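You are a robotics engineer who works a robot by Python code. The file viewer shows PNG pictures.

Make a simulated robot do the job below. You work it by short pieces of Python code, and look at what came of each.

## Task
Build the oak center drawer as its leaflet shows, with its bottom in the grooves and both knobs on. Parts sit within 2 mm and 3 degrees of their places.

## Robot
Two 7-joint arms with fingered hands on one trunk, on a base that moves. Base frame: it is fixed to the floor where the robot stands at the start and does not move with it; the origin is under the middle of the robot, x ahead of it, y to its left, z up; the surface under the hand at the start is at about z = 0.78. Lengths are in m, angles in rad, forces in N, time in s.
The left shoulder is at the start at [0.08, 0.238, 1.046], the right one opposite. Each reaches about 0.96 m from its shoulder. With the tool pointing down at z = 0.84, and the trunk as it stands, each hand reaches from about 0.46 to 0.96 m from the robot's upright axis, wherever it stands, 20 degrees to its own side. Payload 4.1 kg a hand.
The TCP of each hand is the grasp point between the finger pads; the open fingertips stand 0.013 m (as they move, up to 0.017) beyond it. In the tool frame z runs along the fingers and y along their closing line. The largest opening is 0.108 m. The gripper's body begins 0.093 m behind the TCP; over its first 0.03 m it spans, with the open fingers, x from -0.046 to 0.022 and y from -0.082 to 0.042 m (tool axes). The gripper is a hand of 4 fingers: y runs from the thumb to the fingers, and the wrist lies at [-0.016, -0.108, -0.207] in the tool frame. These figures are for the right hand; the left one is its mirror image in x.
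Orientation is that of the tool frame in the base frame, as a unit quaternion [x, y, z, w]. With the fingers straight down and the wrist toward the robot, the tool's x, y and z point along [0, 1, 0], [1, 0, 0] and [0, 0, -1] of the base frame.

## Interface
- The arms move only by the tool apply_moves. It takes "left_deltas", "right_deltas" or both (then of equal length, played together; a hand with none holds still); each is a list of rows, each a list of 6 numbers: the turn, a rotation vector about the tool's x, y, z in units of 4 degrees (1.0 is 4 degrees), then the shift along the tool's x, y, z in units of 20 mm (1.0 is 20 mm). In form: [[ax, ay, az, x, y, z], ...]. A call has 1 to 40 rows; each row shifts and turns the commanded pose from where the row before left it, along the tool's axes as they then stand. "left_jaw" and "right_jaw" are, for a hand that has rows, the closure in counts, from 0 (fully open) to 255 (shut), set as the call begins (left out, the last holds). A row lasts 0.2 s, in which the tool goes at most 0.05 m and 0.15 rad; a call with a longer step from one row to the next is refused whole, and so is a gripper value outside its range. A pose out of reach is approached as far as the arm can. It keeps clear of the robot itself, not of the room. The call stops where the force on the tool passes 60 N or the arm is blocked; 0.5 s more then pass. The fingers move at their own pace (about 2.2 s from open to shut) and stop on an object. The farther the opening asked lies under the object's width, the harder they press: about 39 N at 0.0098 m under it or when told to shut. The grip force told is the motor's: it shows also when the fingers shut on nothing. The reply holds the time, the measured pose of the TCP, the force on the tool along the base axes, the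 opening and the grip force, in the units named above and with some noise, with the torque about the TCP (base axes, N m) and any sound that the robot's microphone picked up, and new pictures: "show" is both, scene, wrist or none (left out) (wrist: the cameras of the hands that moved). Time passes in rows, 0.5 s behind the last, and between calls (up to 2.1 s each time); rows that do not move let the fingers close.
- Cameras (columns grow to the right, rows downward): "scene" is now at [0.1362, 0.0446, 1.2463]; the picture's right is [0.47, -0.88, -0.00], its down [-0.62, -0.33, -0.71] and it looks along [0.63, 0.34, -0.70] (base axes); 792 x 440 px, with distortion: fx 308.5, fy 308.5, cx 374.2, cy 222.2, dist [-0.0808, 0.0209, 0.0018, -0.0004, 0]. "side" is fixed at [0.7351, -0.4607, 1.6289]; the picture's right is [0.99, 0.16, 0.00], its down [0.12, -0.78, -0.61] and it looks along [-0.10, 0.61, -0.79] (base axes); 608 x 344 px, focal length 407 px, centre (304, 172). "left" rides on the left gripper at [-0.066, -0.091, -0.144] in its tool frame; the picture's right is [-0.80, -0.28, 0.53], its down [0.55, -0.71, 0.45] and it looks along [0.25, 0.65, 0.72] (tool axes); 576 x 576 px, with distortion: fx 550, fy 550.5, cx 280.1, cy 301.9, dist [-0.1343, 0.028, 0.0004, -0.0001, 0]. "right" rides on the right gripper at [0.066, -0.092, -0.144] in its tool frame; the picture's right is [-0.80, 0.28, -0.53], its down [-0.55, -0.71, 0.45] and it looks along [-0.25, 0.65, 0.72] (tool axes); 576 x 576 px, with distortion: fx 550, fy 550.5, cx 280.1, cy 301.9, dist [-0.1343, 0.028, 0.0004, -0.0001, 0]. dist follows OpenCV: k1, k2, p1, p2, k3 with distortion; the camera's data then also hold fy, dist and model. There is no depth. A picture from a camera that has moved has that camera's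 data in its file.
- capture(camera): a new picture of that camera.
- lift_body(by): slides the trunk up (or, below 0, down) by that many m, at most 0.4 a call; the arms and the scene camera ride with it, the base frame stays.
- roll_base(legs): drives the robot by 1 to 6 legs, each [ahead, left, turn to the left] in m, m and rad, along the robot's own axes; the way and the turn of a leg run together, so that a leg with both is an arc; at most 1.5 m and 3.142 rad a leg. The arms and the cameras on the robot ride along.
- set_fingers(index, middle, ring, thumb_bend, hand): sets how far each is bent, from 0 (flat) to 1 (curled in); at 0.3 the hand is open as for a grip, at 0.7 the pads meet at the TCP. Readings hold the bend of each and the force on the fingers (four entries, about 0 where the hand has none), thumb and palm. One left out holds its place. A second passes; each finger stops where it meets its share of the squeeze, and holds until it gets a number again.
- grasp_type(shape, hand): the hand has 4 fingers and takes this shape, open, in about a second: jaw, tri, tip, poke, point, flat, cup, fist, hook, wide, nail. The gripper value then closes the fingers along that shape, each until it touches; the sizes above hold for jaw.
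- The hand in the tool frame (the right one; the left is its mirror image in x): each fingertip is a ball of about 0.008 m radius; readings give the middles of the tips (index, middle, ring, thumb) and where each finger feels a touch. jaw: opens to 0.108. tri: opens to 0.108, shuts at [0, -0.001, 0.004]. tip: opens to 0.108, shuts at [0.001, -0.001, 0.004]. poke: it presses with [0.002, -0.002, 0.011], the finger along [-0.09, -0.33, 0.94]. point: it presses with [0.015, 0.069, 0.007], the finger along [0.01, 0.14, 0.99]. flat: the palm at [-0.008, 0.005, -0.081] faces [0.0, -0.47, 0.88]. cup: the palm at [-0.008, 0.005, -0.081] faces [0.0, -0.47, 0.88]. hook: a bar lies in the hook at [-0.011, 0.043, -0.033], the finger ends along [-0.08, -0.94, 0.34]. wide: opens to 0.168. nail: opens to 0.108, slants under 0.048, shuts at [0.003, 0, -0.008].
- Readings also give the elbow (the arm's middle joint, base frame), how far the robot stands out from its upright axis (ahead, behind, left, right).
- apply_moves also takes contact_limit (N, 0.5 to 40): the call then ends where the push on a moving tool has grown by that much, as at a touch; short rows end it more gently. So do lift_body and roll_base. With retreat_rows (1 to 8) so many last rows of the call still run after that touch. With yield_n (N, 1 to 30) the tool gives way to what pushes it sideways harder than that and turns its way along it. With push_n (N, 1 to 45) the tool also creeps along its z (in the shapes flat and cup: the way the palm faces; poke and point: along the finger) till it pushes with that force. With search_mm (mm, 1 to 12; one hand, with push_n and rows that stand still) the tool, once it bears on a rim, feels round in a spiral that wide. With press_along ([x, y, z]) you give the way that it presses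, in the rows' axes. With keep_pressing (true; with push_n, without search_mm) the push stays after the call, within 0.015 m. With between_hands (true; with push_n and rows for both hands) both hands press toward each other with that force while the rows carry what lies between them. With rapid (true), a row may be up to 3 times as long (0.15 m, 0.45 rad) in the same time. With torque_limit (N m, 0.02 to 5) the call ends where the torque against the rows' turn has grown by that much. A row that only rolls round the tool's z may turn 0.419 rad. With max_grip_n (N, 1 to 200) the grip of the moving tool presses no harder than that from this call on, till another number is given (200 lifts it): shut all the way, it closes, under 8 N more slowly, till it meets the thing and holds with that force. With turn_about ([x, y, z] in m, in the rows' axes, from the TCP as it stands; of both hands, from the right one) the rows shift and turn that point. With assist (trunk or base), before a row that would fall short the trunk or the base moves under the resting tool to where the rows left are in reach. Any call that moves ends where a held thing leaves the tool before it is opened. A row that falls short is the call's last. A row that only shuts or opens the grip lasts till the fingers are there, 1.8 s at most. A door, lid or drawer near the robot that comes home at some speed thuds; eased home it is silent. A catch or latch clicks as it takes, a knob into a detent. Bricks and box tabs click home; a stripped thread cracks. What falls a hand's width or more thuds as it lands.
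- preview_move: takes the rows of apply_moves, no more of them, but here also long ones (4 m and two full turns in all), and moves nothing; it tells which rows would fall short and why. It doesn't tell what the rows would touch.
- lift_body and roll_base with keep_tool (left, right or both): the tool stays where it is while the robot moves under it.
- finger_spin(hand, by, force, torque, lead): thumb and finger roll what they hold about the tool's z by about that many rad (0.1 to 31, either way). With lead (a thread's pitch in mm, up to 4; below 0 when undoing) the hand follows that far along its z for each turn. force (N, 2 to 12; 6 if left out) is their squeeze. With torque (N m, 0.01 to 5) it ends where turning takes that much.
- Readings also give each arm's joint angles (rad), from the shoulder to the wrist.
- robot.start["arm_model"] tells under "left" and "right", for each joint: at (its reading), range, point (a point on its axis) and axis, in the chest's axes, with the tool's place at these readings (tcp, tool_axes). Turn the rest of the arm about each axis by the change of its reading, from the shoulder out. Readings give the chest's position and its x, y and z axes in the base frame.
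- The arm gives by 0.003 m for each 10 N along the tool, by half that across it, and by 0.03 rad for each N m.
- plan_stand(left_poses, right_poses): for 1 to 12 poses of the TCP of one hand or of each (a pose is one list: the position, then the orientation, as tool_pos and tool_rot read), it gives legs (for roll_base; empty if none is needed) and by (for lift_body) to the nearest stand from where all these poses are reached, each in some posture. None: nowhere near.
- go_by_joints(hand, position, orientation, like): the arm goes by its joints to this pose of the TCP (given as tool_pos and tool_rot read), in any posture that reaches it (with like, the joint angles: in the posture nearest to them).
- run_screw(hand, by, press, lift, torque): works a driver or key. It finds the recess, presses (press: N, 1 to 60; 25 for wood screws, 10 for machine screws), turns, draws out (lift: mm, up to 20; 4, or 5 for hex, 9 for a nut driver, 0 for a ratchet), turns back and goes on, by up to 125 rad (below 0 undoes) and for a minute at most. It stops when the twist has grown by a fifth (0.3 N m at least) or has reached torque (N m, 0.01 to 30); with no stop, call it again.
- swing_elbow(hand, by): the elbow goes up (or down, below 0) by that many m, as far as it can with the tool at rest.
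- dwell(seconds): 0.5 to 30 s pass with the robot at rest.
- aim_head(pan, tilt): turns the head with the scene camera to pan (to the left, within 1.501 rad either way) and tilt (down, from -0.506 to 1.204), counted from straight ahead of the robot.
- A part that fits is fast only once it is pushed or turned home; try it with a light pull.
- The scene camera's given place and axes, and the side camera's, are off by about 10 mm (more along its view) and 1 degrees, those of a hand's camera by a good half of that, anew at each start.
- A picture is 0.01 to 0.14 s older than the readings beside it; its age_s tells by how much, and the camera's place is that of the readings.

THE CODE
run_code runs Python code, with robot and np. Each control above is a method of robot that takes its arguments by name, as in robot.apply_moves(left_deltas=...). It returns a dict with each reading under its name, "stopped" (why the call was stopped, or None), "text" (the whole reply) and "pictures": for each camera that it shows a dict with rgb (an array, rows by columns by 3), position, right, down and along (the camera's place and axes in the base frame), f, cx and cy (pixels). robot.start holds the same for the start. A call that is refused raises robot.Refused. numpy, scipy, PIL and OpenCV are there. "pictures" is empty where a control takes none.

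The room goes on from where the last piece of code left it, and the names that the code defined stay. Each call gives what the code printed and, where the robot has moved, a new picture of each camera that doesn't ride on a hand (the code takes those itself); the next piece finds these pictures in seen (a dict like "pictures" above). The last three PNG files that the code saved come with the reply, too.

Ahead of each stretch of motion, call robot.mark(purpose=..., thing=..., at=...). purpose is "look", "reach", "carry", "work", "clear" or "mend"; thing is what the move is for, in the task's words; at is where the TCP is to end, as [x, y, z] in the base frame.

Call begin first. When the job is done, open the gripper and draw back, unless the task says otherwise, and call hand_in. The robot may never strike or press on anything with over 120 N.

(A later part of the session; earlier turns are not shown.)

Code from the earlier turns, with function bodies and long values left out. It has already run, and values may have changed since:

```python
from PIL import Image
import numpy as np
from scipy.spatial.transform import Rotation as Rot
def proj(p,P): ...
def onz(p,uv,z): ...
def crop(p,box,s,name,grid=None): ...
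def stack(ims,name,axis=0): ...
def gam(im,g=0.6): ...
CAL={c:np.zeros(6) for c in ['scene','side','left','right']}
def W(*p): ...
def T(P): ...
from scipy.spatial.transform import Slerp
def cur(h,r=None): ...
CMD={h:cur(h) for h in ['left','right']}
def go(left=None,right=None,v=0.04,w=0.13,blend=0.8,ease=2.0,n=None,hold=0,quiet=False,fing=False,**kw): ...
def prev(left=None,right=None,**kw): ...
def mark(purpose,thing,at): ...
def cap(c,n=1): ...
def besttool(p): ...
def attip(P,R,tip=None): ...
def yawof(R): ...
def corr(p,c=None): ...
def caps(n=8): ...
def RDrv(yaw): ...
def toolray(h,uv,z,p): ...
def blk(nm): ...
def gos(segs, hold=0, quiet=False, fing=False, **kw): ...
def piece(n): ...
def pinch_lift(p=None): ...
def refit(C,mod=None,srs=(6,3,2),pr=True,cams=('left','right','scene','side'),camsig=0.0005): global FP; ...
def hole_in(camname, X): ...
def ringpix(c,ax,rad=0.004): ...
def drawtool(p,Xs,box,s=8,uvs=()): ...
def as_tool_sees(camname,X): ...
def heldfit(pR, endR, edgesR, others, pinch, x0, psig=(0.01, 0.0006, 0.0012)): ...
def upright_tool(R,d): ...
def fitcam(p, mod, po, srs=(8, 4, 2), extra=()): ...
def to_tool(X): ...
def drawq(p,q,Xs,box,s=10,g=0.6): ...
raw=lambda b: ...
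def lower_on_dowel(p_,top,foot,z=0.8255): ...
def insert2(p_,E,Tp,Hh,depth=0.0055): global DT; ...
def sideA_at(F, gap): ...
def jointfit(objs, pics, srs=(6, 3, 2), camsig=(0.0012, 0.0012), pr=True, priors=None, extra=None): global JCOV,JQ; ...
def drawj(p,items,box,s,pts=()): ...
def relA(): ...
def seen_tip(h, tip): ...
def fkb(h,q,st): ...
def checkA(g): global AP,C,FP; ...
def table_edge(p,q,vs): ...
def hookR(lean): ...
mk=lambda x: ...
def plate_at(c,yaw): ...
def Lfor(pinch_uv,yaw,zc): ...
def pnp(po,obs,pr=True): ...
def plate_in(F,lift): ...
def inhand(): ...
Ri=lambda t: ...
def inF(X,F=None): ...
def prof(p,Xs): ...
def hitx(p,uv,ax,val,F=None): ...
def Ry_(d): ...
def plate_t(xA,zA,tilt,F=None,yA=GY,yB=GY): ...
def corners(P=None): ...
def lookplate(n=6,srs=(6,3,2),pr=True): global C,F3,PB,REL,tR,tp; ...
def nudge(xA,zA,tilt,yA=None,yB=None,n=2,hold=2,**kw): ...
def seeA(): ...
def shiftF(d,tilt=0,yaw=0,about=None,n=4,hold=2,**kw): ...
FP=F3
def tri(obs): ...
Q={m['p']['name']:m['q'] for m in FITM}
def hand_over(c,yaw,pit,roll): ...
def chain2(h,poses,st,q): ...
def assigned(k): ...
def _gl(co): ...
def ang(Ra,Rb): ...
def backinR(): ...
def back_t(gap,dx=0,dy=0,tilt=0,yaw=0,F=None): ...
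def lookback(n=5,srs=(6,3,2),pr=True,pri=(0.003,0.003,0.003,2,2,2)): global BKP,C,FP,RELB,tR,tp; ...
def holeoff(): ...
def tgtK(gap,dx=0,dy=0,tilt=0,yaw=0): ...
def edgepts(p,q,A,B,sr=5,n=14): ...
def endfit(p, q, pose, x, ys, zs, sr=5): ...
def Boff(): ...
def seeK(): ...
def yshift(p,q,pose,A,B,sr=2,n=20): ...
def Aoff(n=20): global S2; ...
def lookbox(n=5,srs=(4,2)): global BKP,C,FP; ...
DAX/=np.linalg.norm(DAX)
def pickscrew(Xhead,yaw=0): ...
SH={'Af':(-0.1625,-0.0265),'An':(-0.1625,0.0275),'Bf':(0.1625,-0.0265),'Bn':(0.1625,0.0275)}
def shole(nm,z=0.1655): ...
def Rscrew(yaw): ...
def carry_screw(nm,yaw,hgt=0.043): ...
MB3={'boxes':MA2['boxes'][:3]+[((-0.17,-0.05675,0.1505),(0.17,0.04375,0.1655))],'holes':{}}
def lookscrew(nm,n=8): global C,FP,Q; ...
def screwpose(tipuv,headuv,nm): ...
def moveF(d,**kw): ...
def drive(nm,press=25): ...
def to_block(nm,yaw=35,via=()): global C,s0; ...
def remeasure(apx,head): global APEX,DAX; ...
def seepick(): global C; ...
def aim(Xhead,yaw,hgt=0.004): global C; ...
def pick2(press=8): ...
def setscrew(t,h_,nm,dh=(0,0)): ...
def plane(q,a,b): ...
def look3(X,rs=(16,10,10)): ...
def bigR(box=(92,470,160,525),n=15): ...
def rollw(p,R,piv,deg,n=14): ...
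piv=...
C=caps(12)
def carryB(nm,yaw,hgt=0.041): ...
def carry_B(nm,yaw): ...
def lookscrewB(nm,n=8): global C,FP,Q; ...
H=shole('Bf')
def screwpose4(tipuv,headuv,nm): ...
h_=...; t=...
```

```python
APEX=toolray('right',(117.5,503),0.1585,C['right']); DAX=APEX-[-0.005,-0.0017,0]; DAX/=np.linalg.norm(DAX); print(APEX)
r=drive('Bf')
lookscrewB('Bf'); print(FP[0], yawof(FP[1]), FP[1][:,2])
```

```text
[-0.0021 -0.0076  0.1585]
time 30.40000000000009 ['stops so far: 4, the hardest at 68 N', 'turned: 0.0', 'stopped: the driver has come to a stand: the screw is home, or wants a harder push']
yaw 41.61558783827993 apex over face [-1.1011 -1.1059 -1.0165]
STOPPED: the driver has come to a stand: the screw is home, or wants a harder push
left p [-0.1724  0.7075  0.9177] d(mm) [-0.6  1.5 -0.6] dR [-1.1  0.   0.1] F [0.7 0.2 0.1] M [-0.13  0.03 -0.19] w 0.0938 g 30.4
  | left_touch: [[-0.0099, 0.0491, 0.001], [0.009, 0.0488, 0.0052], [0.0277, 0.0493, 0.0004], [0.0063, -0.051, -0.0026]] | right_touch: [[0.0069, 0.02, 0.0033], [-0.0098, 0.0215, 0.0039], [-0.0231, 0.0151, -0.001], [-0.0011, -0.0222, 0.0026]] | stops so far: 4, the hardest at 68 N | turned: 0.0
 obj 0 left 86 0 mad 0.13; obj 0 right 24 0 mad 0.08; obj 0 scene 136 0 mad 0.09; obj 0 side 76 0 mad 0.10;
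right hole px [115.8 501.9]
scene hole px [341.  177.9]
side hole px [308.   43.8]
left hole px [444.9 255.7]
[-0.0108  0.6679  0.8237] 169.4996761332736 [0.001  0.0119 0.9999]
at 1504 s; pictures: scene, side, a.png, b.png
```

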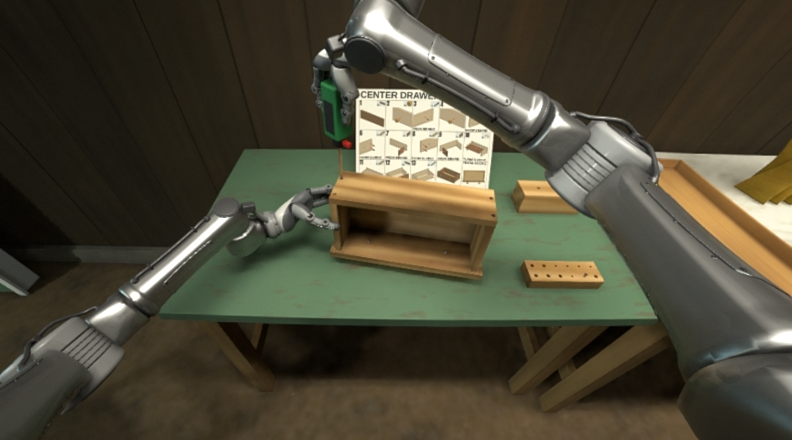

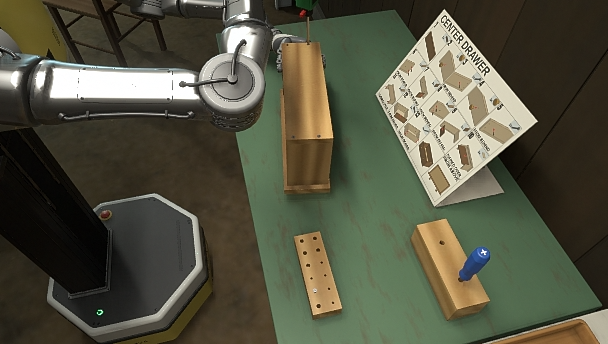

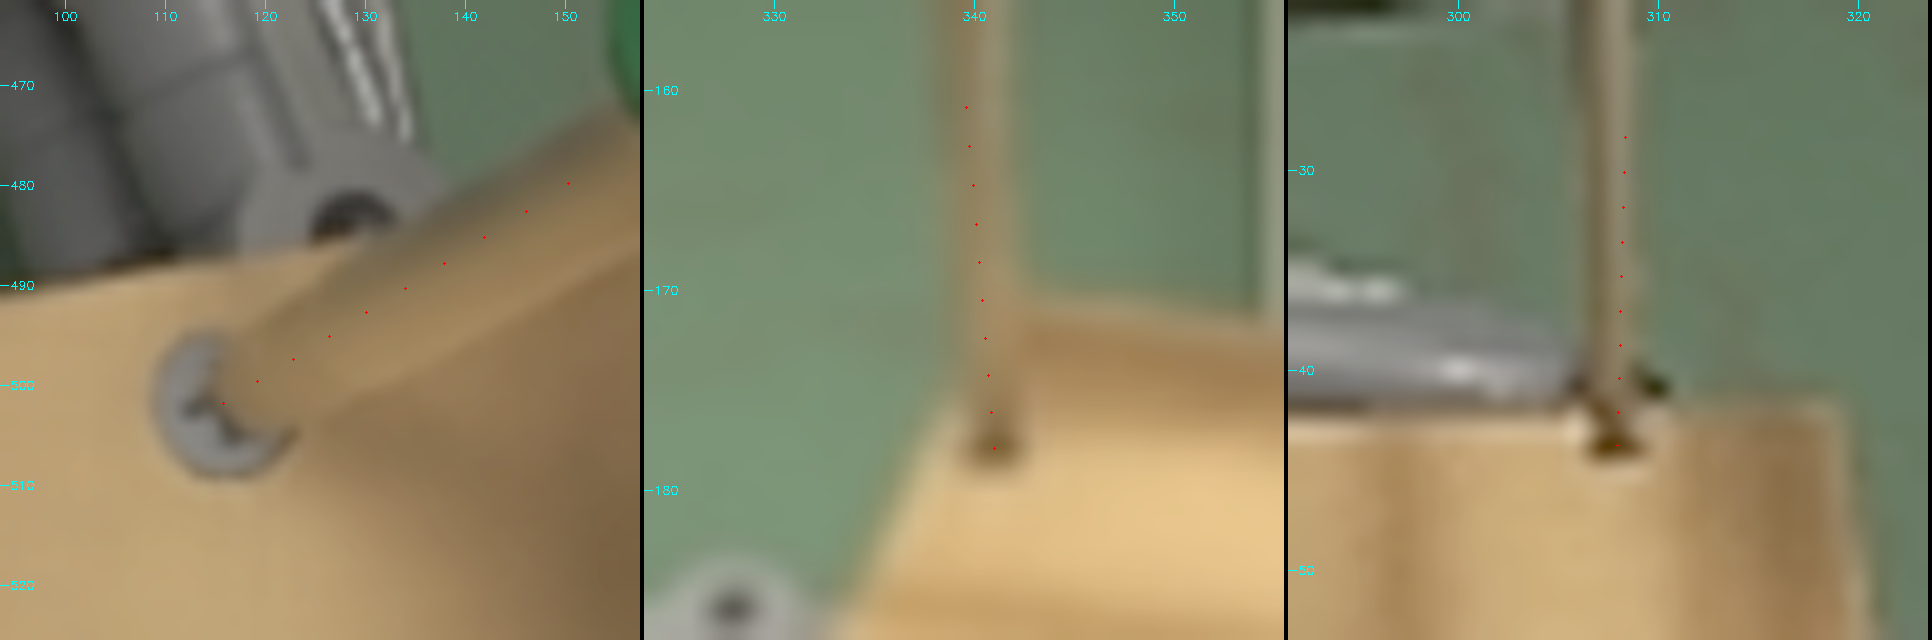

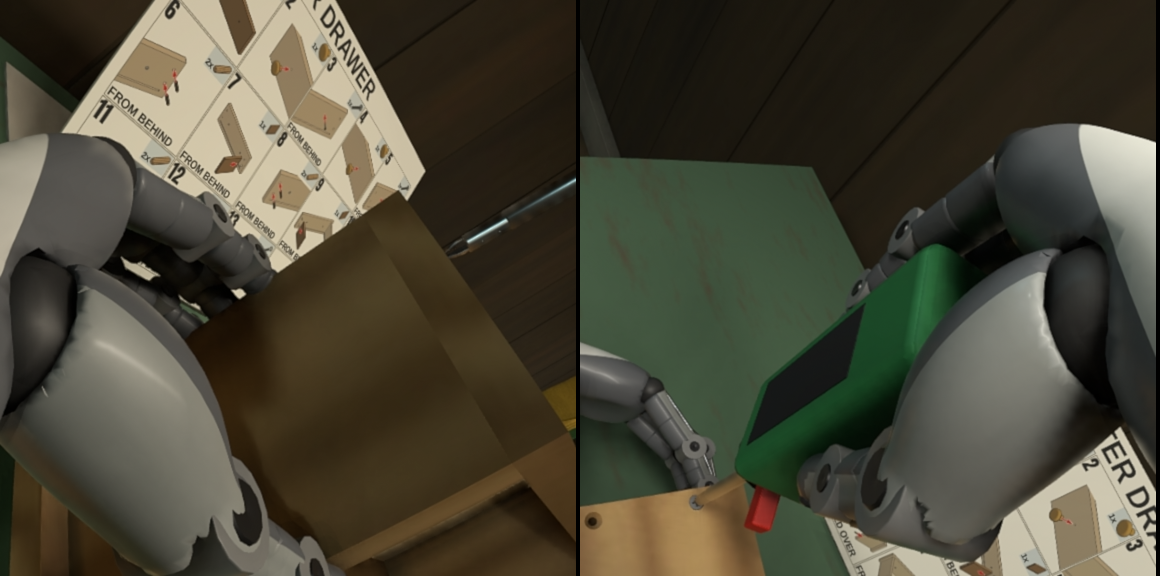

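```python
print('piv',piv,'blk n3',blk('n3'),'n4',blk('n4'))
out=[]
s0=blk('n4')
for c,r_ in (('scene',10),('side',10)):
    q=corr(C[c]); u=proj(q,W(s0))[0]; b=(int(u[0]-r_),int(u[1]-r_),int(u[0]+r_),int(u[1]+r_)); print(c,u.round(1))
    out.append(gam(crop(C[c],b,32,None,5),0.9))
out.append(gam(crop(C['left'],(425,225,495,285),10,None,10),0.6))
stack(out,'a.png',1)
```

```text
piv [0.3865 0.5931 0.8198] blk n3 [0.3856 0.5941 0.8203] n4 [0.4155 0.5935 0.8203]
scene [585.6 273.5]
side [315.2 290.2]
at 1504 s; pictures: a.png
```

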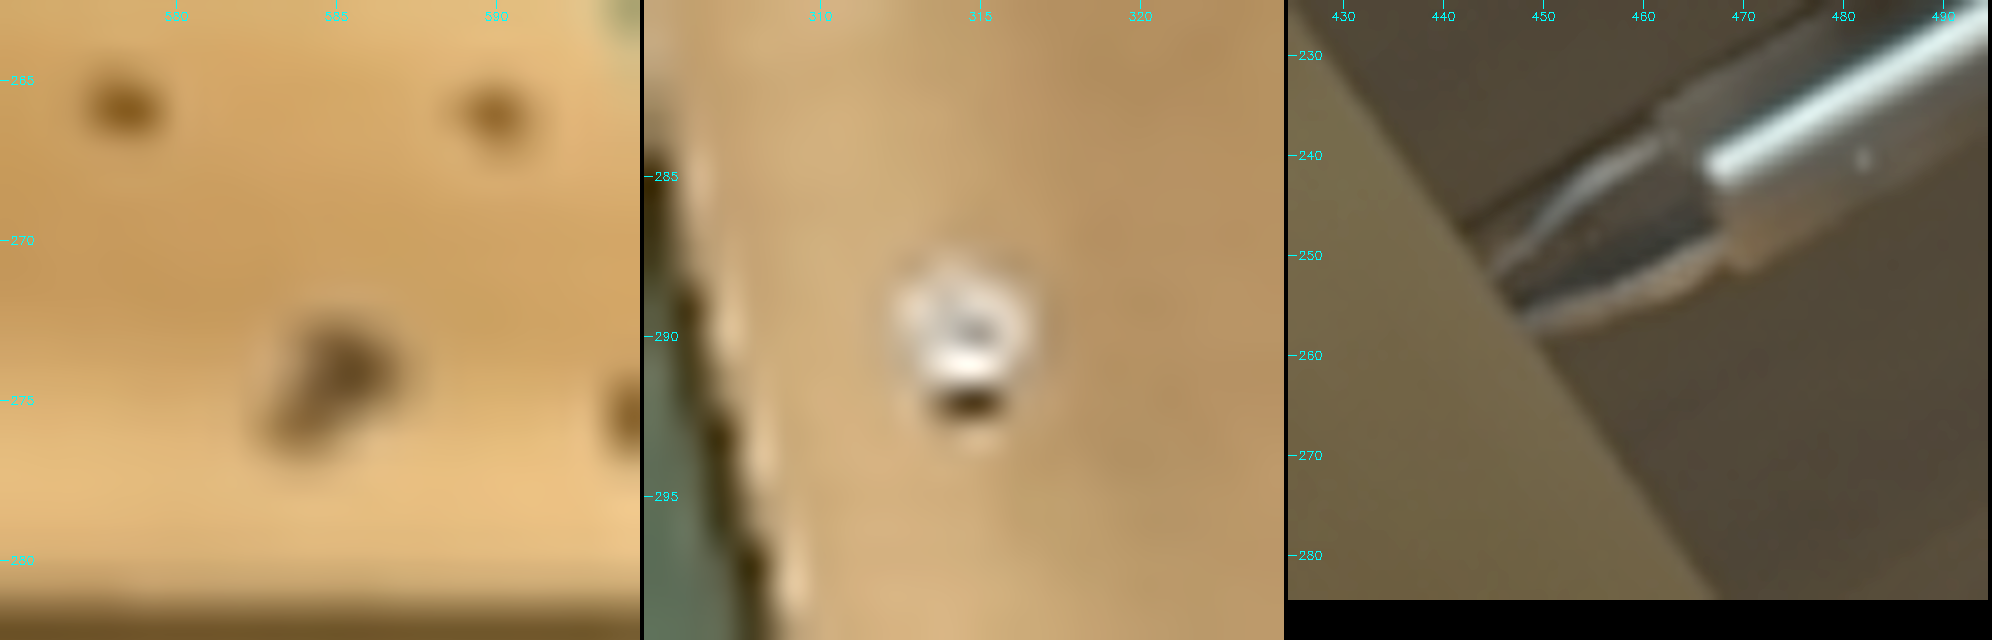

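```python
qs=corr(C['side']); a3=T(onz(qs,(311.95,277.0),0.820)[0]); a4=T(onz(qs,(314.5,289.6),0.820)[0]); print(a3,a4)
Xh4=a4; X4fk=piv+(a4-a3); print(X4fk)
APEX=toolray('right',(116,501.5),0.1575,C['right']); DAX=APEX-[-0.005,-0.0017,0]; DAX/=np.linalg.norm(DAX); print(APEX,DAX)
CMD['right']=cur('right'); p,R=CMD['right']
tg=attip(X4fk+[0,-0.0008,0.007],RDrv(30),APEX); Sl=Slerp([0,1],Rot.from_matrix([R,tg[1]]))
w=[p+[0,0,0.025],(np.array([-0.10,0.71,1.19]),Sl(0.1).as_matrix()),(np.array([0.24,0.63,1.185]),Sl(0.6).as_matrix()),(np.r_[tg[0][:2]+[-0.025,0],1.09],tg[1]),tg[0]+[0,0,0.03],tg]
pv=prev(right=w,v=0.04)
if 'every row' in pv['text']:
    mark('reach','screw',tg[0]-[0,0,0.008])
    r=go(right=w,v=0.04,ease=2.5,hold=3)
    C=caps(12); look3(W(Xh4+[0,0,0.002])); bigR()
```

```text
[0.3864 0.5944 0.82  ] [0.4138 0.5925 0.82  ]
[0.414  0.5912 0.8198]
[-0.0008 -0.0075  0.1575] [ 0.0268 -0.0369  0.999 ]
21 rows: every row is in reach
right fingertips at the last pose, as now bent (base frame): [[0.712, -0.117, 0.979], [0.728, -0.126, 0.979], [0.736, -0.145, 0.984], [0.691, -0.163, 0.979]]
right p [0.4081 0.5926 0.983 ] d(mm) [-0.6  3.2 -1.4] dR [0.1 0.6 0. ] F [ 0.2  0.1 -3.9] M [ 0.03 -0.01 -0.01] w 0.0295 g 39.2
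  | left_mean force: [-1.53, 2.3, -0.02] | left_touch: [[-0.0101, 0.0483, 0.0009], [0.0088, 0.0482, 0.0037], [0.0262, 0.0492, -0.0002], [0.0063, -0.0511, -0.0025]] | right_mean force: [-0.02, 0.02, -3.32] | right_touch: [[0.007, 0.02, 0.0041], [-0.0102, 0.0206, 0.004], [-0.022, 0.0155, -0.0005], [-0.0011, -0.0214, 0.0019]] | right joints allow a turn about the tool's z of: [2.793, -3.142] | stops so far: 4, the hardest at 68 N
right [113.1 504.5] (97, 488, 129, 520)
scene [584.7 273. ] (574, 263, 594, 283)
side [314.5 289.2] (304, 279, 324, 299)
at 1510 s; pictures: scene, side, a.png, b.png
```

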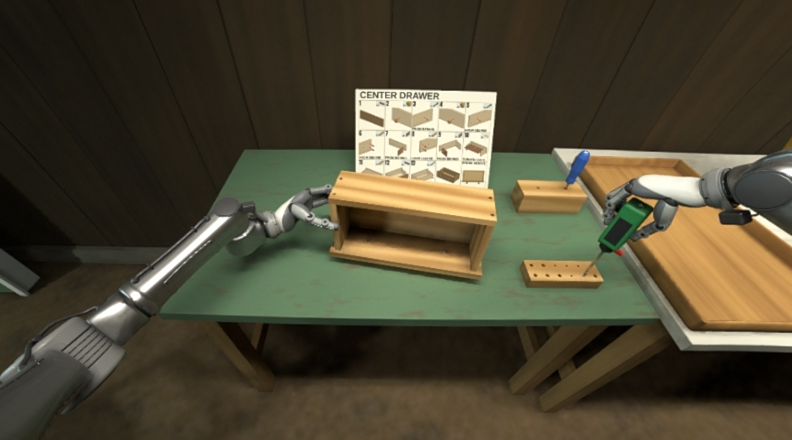

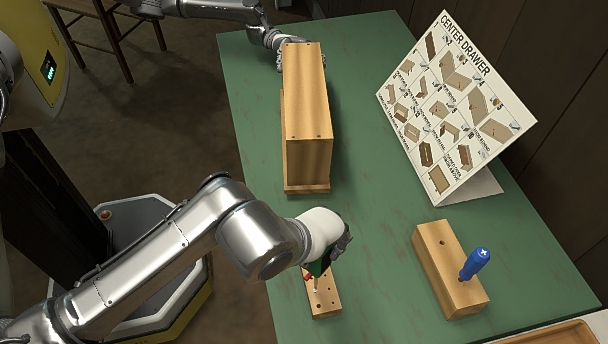

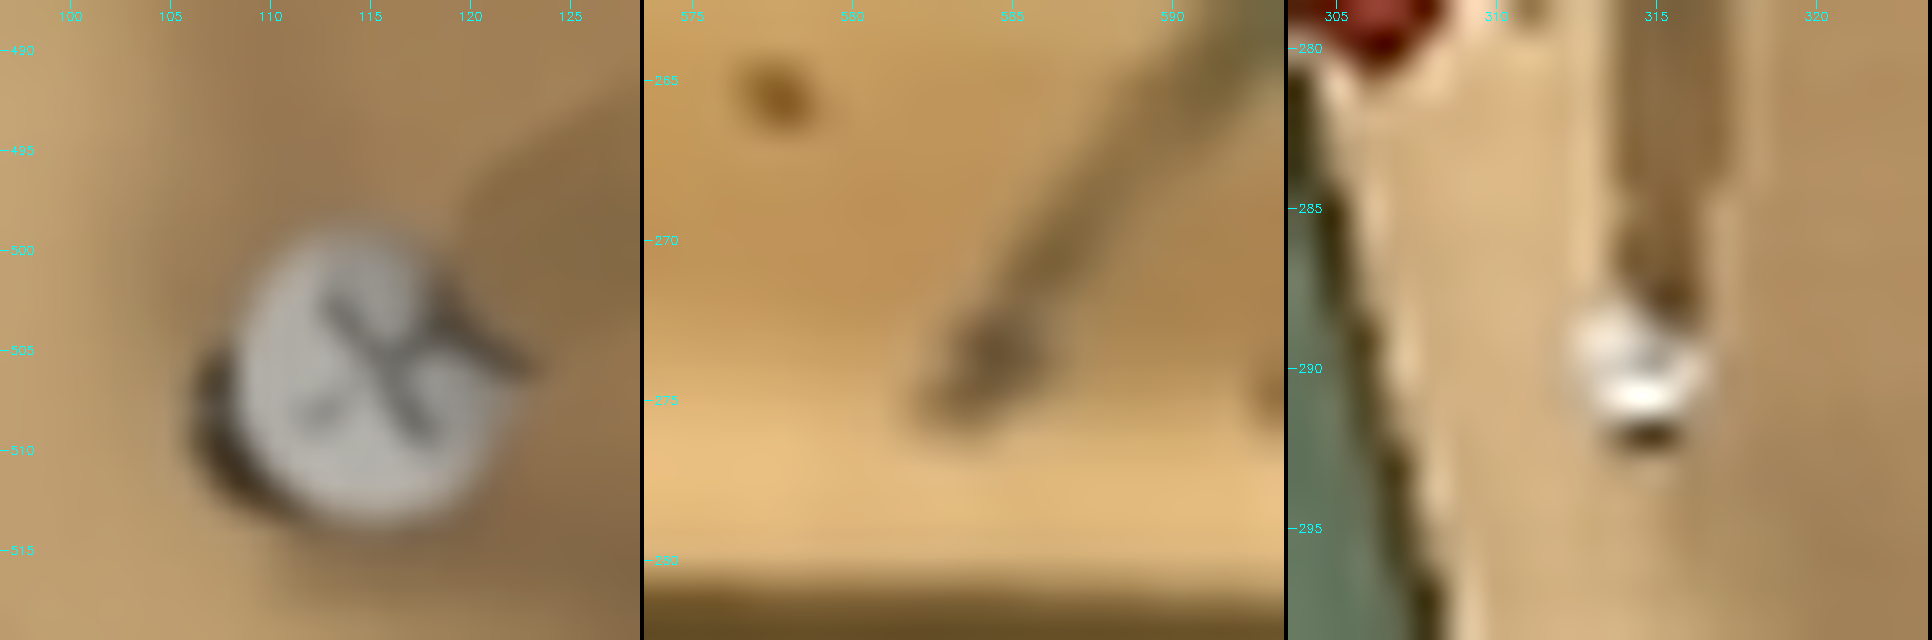

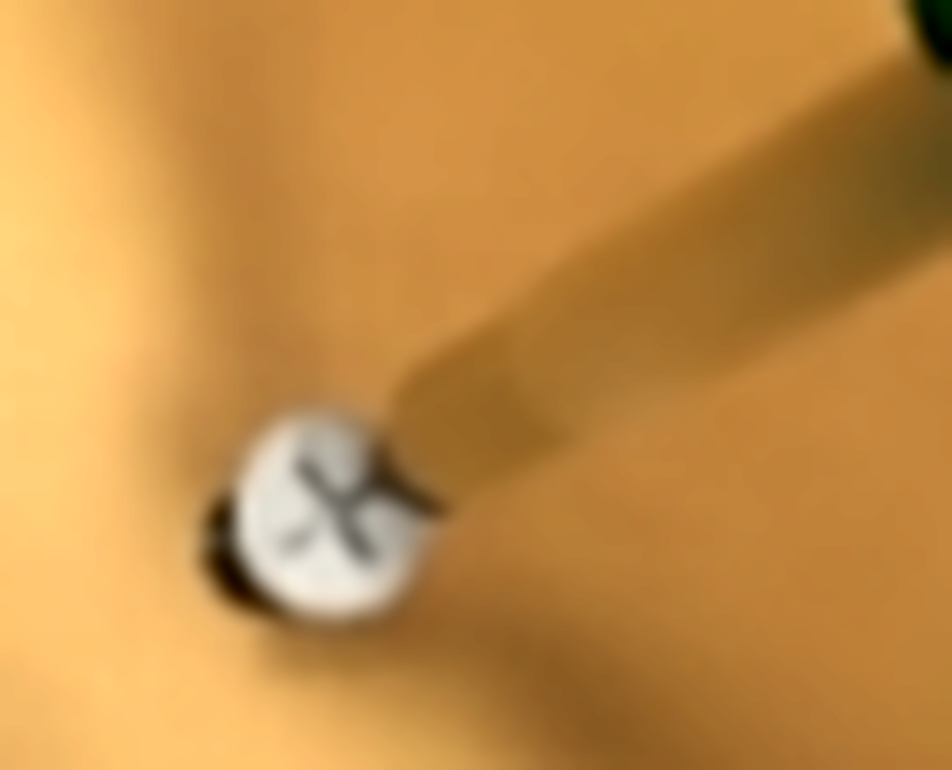

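```python
qR=corr(C['right'],CAL['right']); tp,tR=besttool(C['right'])
Xh=T(onz(qR,(115.2,506.1),0.820)[0])
for za in (0.1565,0.158,0.1595):
    A=toolray('right',(118.0,503.0),za,C['right']); print(za,A,(tp+tR@A-Xh)*1000, tR@DAX)
S_=cap('side',30)['rgb'].astype(float)
print(np.arange(310,320))
for y in range(279,294): print(y,S_[y,310:320,0].round().astype(int),' ',(S_[y,310:320,2]/S_[y,310:320,0]*100).round().astype(int))
print(cur('right')[0],tp)
```

```text
0.1565 [-0.0019 -0.008   0.1565] [-0.7778 -0.3196  6.5416] [-0.0066  0.0025 -1.    ]
0.158 [-0.0022 -0.0076  0.158 ] [-0.727   0.2618  5.0676] [-0.0066  0.0025 -1.    ]
0.1595 [-0.0025 -0.0072  0.1595] [-0.6763  0.8432  3.5937] [-0.0066  0.0025 -1.    ]
[310 311 312 313 314 315 316 317 318 319]
279 [222 149 196 209 132 117 114 133 181 173]   [66 49 60 63 48 48 46 49 58 53]
280 [220 221 214 213 134 123 120 134 182 172]   [61 61 60 62 47 46 44 45 55 52]
281 [215 219 210 206 133 129 124 133 179 170]   [58 58 58 61 46 47 44 44 55 51]
282 [212 214 206 207 135 129 129 135 178 170]   [57 57 57 60 46 47 45 44 55 52]
283 [215 216 210 212 133 127 130 135 180 172]   [58 58 58 61 44 45 44 43 56 52]
284 [217 216 212 214 136 126 131 148 180 174]   [58 58 58 62 45 43 44 47 56 53]
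285 [216 215 211 217 161 125 129 181 175 171]   [58 58 58 62 53 42 43 56 54 52]
286 [211 211 211 217 133 118 123 182 175 171]   [58 58 58 63 45 42 41 57 54 53]
287 [212 211 209 214 128 109 114 181 172 169]   [58 58 59 64 49 42 39 57 53 52]
288 [213 214 206 202 178  95 101 174 174 170]   [59 59 61 68 72 48 41 58 54 52]
289 [212 213 204 241 227 161 144 179 174 171]   [58 60 65 80 86 80 66 62 55 52]
290 [209 209 201 213 206 172 218 173 169 169]   [58 60 66 81 89 87 81 63 54 52]
291 [209 208 197 205 254 255 187 168 168 165]   [58 59 63 76 89 92 76 61 54 52]
292 [209 208 205 189 122  75 145 168 163 160]   [58 58 61 66 61 40 61 58 54 52]
293 [205 208 207 196 170 173 160 166 159 157]   [58 58 59 61 59 62 56 55 53 52]
[0.4081 0.5926 0.983 ] [0.4092 0.592  0.9832]
at 1510 s; pictures: none, as the robot has not moved
```

```python
p,R=CMD['right']; z0=cur('right')[0][2]
d=np.array([0.0007,-0.0011,0])
mark('reach','screw',p+d-[0,0,0.005])
r=go(right=[p+d-[0,0,0.0015],p+d-[0,0,0.009]],v=0.001,ease=0,blend=0.2,contact_limit=3); print('down',z0-cur('right')[0][2])
C=caps(12); look3(W(Xh4)); bigR()
```

```text
STOPPED: stopped in row 6 (right hand): the force on the tool changed by as much as was asked; the commanded pose now lies on the row's line, as far along as the tool got
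right p [0.4103 0.5902 0.9788] d(mm) [0.8 1.9 3.4] dR [0.1 0.6 0. ] F [ 0.7  0.3 -0.9] M [0.02 0.02 0.  ] w 0.0295 g 38.6
  | left_touch: [[-0.0102, 0.0481, 0.0006], [0.01, 0.0483, 0.0034], [0.0263, 0.049, 0.0002], [0.0056, -0.052, -0.003]] | right_touch: [[0.0072, 0.0198, 0.0038], [-0.01, 0.0213, 0.0036], [-0.0237, 0.0169, -0.0011], [-0.0006, -0.0205, 0.0023]] | right joints allow a turn about the tool's z of: [2.793, -3.142] | stops so far: 4, the hardest at 68 N | stopped in row 6 (right hand): the force on the tool changed by as much as was asked; the commanded pose now lies on the row's line, as far along as the tool got
down 0.0041999999999999815
right [117.  500.9] (100, 484, 132, 516)
scene [584.1 273.5] (574, 263, 594, 283)
side [314.5 289.6] (304, 279, 324, 299)
at 1512 s; pictures: scene, side, a.png, b.png
```

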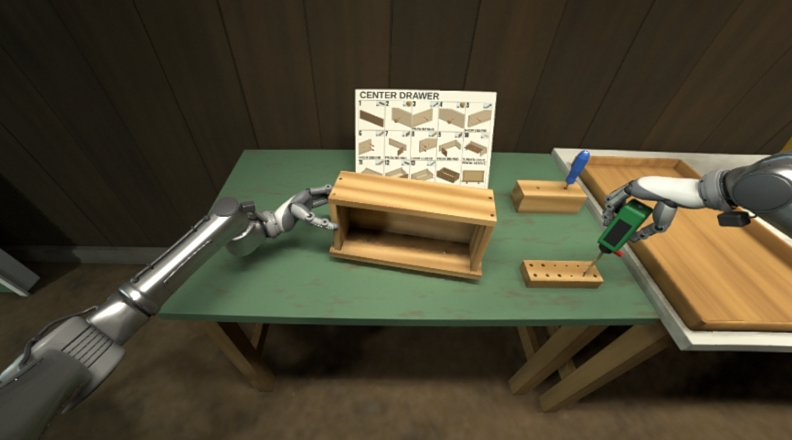

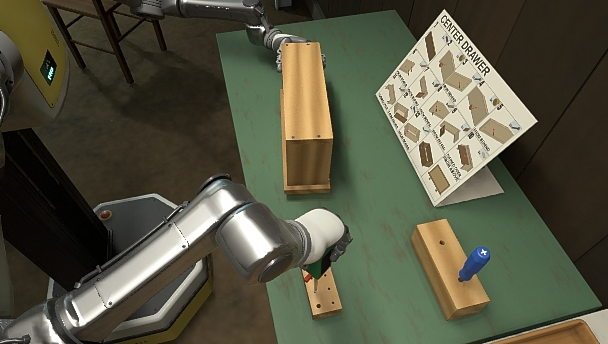

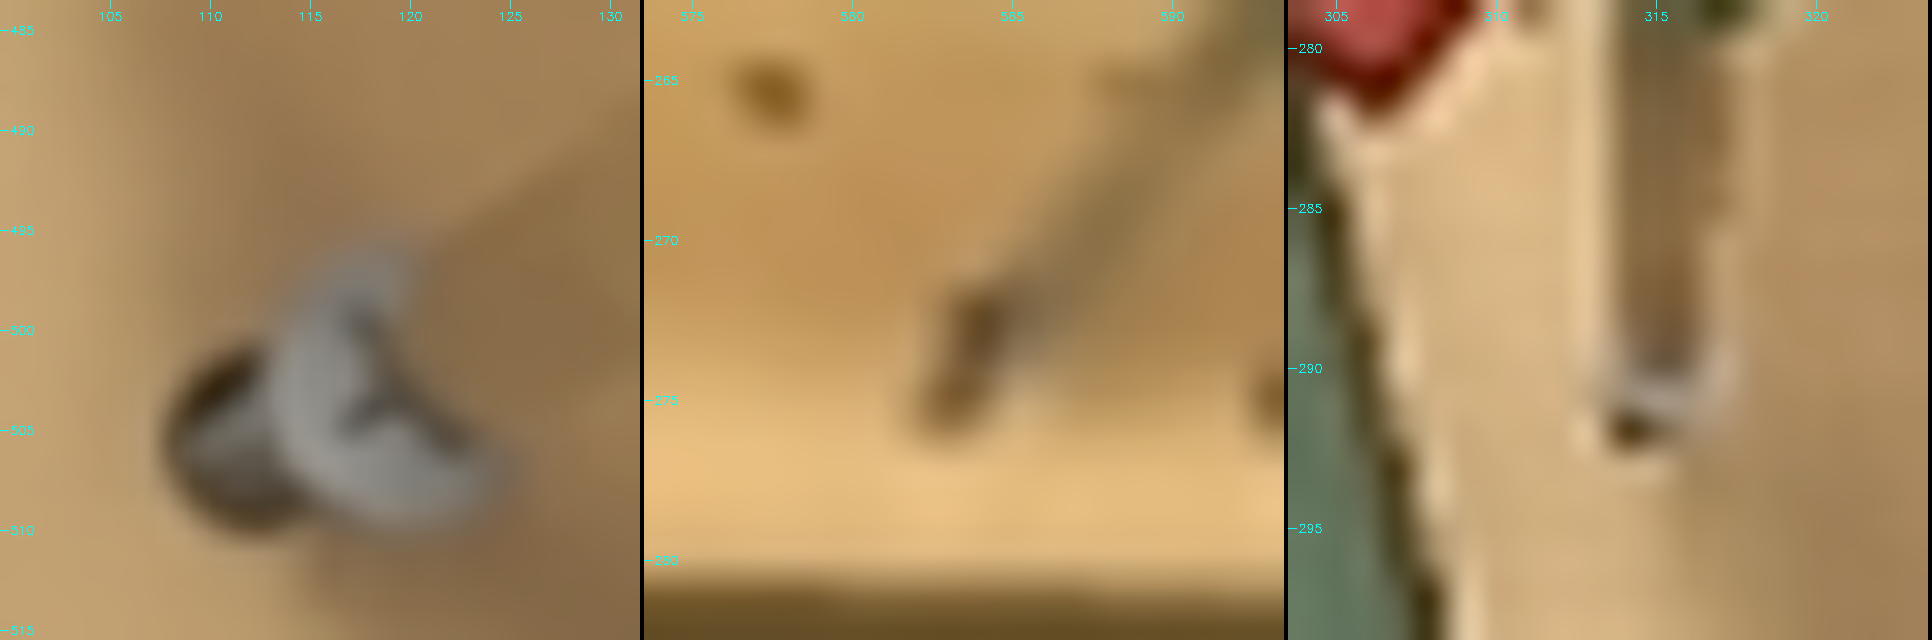

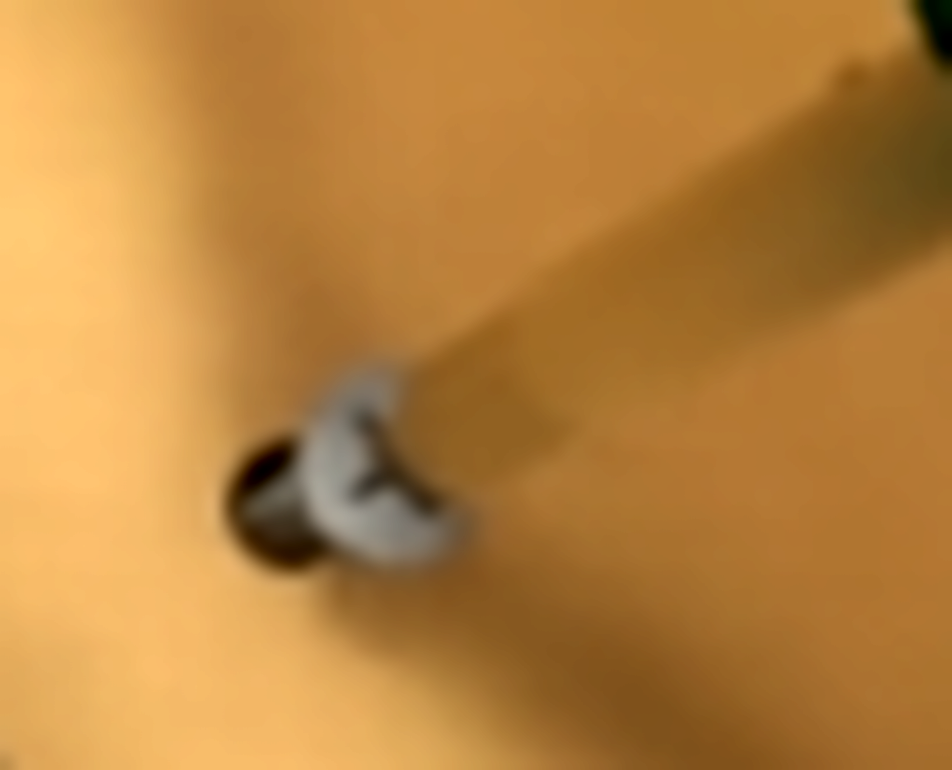

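```python
A2=toolray('right',(119.7,502.9),0.1588,C['right']); print(A2)
p,R=CMD['right']; z0=cur('right')[0][2]; piv=p+R@A2; w=rollw(p,R,piv,-70); pv=prev(right=w,v=0.01,w=0.07)
if 'every row' in pv['text']:
    mark('work','screw',w[-1][0]-[0,0,0.002])
    r=gos([dict(right=[p],n=2),dict(right=w,v=0.01,w=0.07,ease=1.5)],hold=2,push_n=5) if False else go(right=w,v=0.01,w=0.07,ease=3,hold=2,push_n=5)
    dn=z0-cur('right')[0][2]; print('down',dn)
    if not r['stopped'] and 0.0007<dn<0.003:
        APEX=A2.copy(); APEX[2]=0.1576; DAX=APEX-[-0.005,-0.0017,0]; DAX/=np.linalg.norm(DAX)
        p,R=CMD['right']; mark('carry','screw',p+[0,0,0.02])
        r=go(right=[p+[0,0,0.021]],v=0.004,ease=1.5,hold=2)
seepick(); bigR()
```

```text
[-0.0032 -0.0069  0.1588]
20 rows: every row is in reach
right fingertips at the last pose, as now bent (base frame): [[0.735, -0.14, 0.977], [0.732, -0.157, 0.977], [0.717, -0.171, 0.982], [0.685, -0.134, 0.976]]
right p [0.4108 0.5964 0.9768] d(mm) [ 0.1 -0.9 -2. ] dR [ 0.3 -0.   0.1] F [-0.6 -0.4  0.9] M [-0.03  0.06  0.01] w 0.0295 g 38.6
  | left_mean force: [-0.24, 0.27, 0.35] | left_touch: [[-0.0104, 0.0483, 0.0012], [0.0095, 0.0485, 0.0045], [0.0274, 0.0475, 0.0], [0.0058, -0.0517, -0.003]] | right_mean force: [0.07, 0.63, 1.54] | right_touch: [[0.0072, 0.0194, 0.0044], [-0.0094, 0.0214, 0.0041], [-0.0234, 0.016, -0.0007], [-0.0012, -0.0207, 0.0024]] | right joints allow a turn about the tool's z of: [1.571, -4.363] | stops so far: 4, the hardest at 68 N
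down 0.0020000000000000018
right p [0.4091 0.5984 0.996 ] d(mm) [-1.6  2.  -1.8] dR [-0.1 -0.4  0.1] F [ 0.   0.5 -3.7] M [ 0.01  0.02 -0.01] w 0.0295 g 39.2
  | left_mean force: [-0.34, 1.07, 0.77] | left_touch: [[-0.0106, 0.0478, 0.001], [0.0083, 0.0482, 0.0048], [0.0272, 0.048, 0.0002], [0.0059, -0.0519, -0.0037]] | right_mean force: [-0.25, 0.23, -3.25] | right_touch: [[0.0071, 0.0201, 0.0041], [-0.0097, 0.0209, 0.0037], [-0.0236, 0.0166, 0.0002], [-0.0016, -0.0214, 0.0021]] | right joints allow a turn about the tool's z of: [1.571, -4.363] | stops so far: 4, the hardest at 68 N
yaw -39.74775855106734
at 1519 s; pictures: scene, side, a.png, b.png
```

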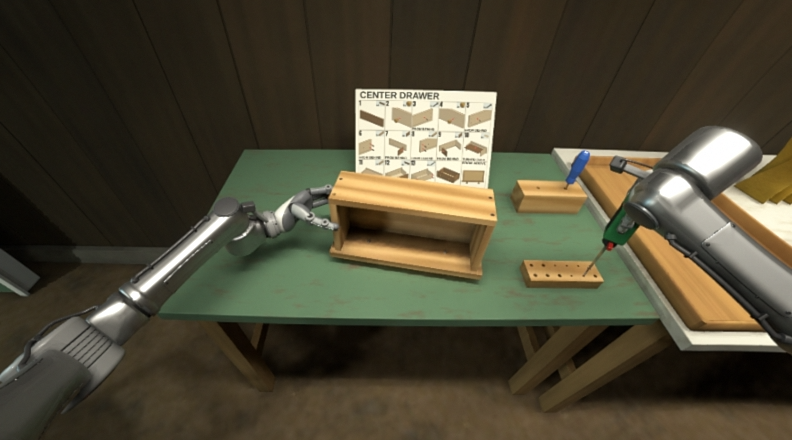

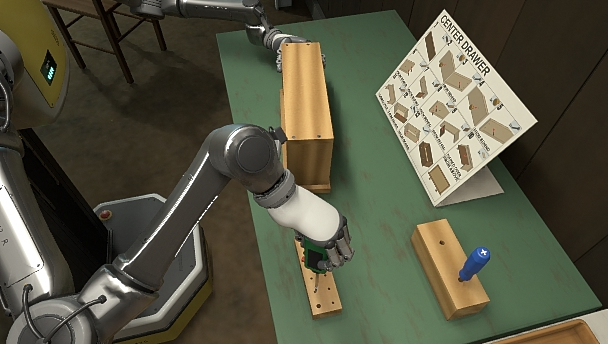

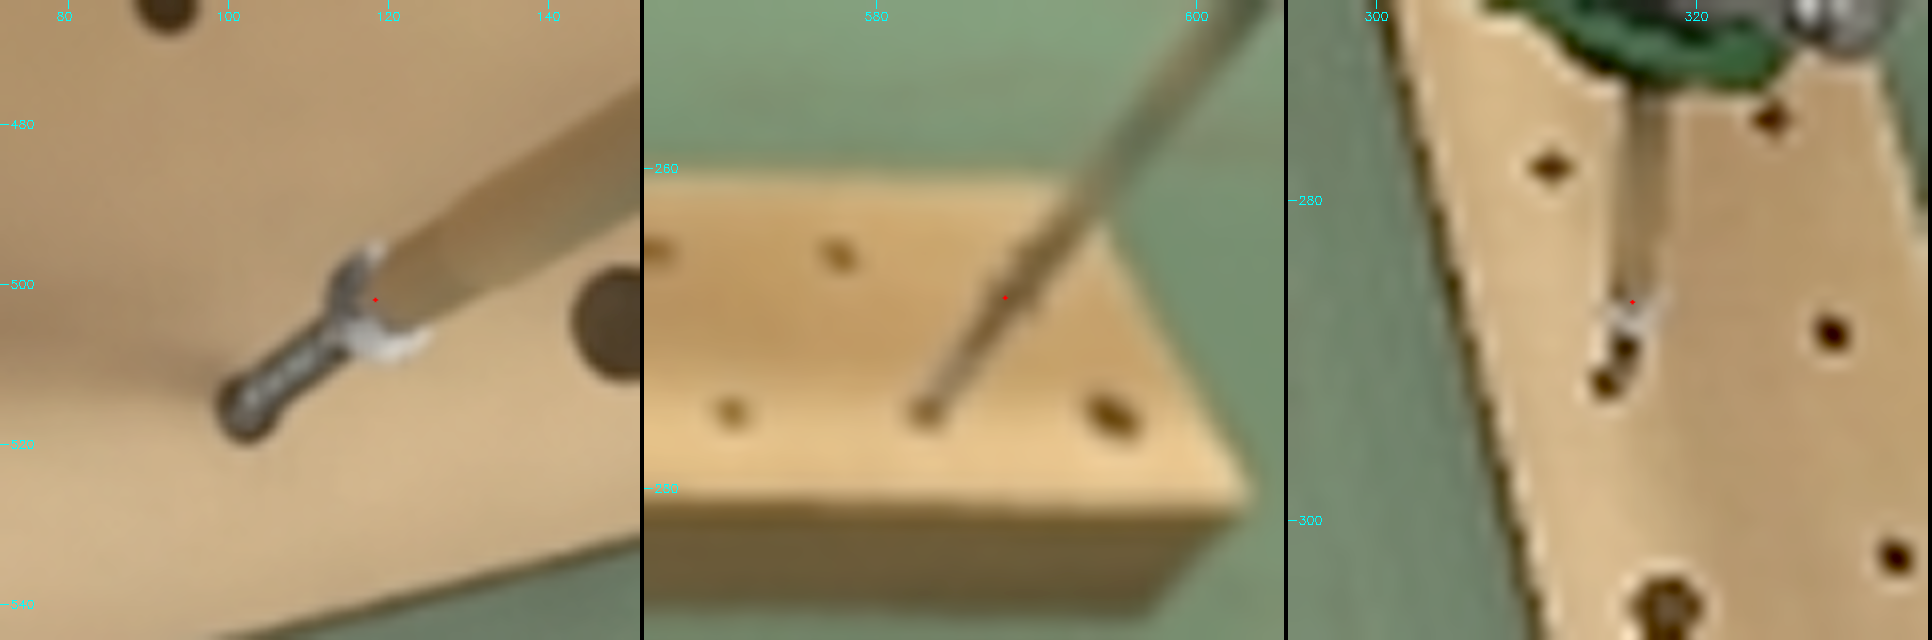

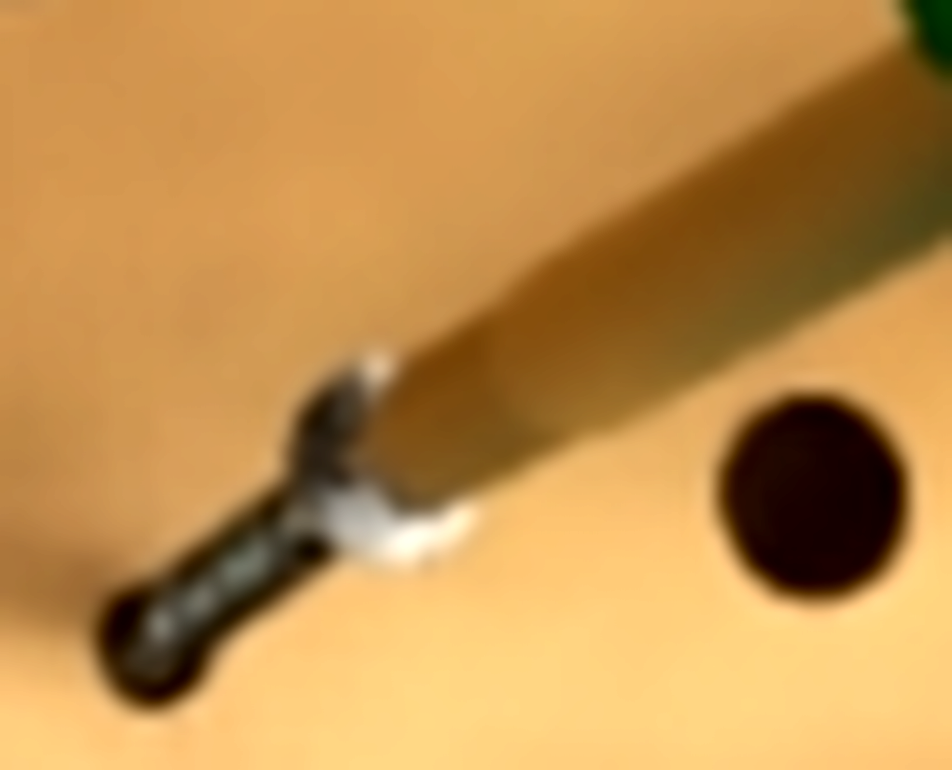

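```python
def carry_B(nm,yaw,d=(0,0,0)):
    p,R=CMD['right']; w=carryB(nm,yaw); w[0]=w[0]+np.array(d); pv=prev(right=w,v=0.035,w=0.12)
    if 'every row' not in pv['text']: return None
    mark('carry','screw',w[-1][0]-[0,0,0.025])
    r=gos([dict(right=[p+np.array(d)+[0,0,0.004],p+np.array(d)+[0,0,0.022]],v=0.006,ease=1),dict(right=w,v=0.035,w=0.12,ease=2.5)],hold=3); print(r['right_joint angles']); return r
FP,=jointfit([(MB3,FP)],list(C.values()),srs=(5,3,2),priors=[(0.002,0.002,0.0005,0.5,0.5,1.)]); print(FP[0],FP[1][:,2])
r=carry_B('Bn',40,(0.0005,-0.0018,0))
lookscrewB('Bn')
```

```text
obj 0 left 89 0 mad 0.11; obj 0 scene 139 0 mad 0.10; obj 0 side 51 0 mad 0.12;
[-0.0099  0.6674  0.8238] [0.0002 0.0122 0.9999]
23 rows: every row is in reach
right fingertips at the last pose, as now bent (base frame): [[0.551, 0.458, 1.18], [0.567, 0.452, 1.18], [0.579, 0.435, 1.184], [0.537, 0.409, 1.181]]
right p [-0.1821  0.6727  1.1836] d(mm) [-2.5  0.6 -4.4] dR [ 0.  -0.6 -0.2] F [-0.6  0.3 -3.1] M [0.01 0.03 0.  ] w 0.0287 g 38.5
  | left_mean force: [0.46, -2.06, 1.17] | left_touch: [[-0.0104, 0.0486, 0.0012], [0.0095, 0.0475, 0.0058], [0.0267, 0.0479, 0.0003], [0.006, -0.0522, -0.0031]] | right_mean force: [0.2, -0.03, -3.15] | right_touch: [[0.0088, 0.0193, 0.0038], [-0.0096, 0.022, 0.0043], [-0.0216, 0.015, -0.0014], [-0.0006, -0.0211, 0.0017]] | right joints allow a turn about the tool's z of: [2.269, -1.92] | stops so far: 4, the hardest at 68 N
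[1.463, 0.454, -0.819, 1.765, 1.093, -1.559, 0.764]
 obj 0 left 85 0 mad 0.09; obj 0 right 57 0 mad 0.12; obj 0 scene 135 0 mad 0.13; obj 0 side 55 0 mad 0.14;
right hole px [ 99.5 515.2]
scene hole px [333.9 192. ]
side hole px [287.1  44.3]
left hole px [538.  390.7]
at 1527 s; pictures: scene, side, a.png, b.png
```

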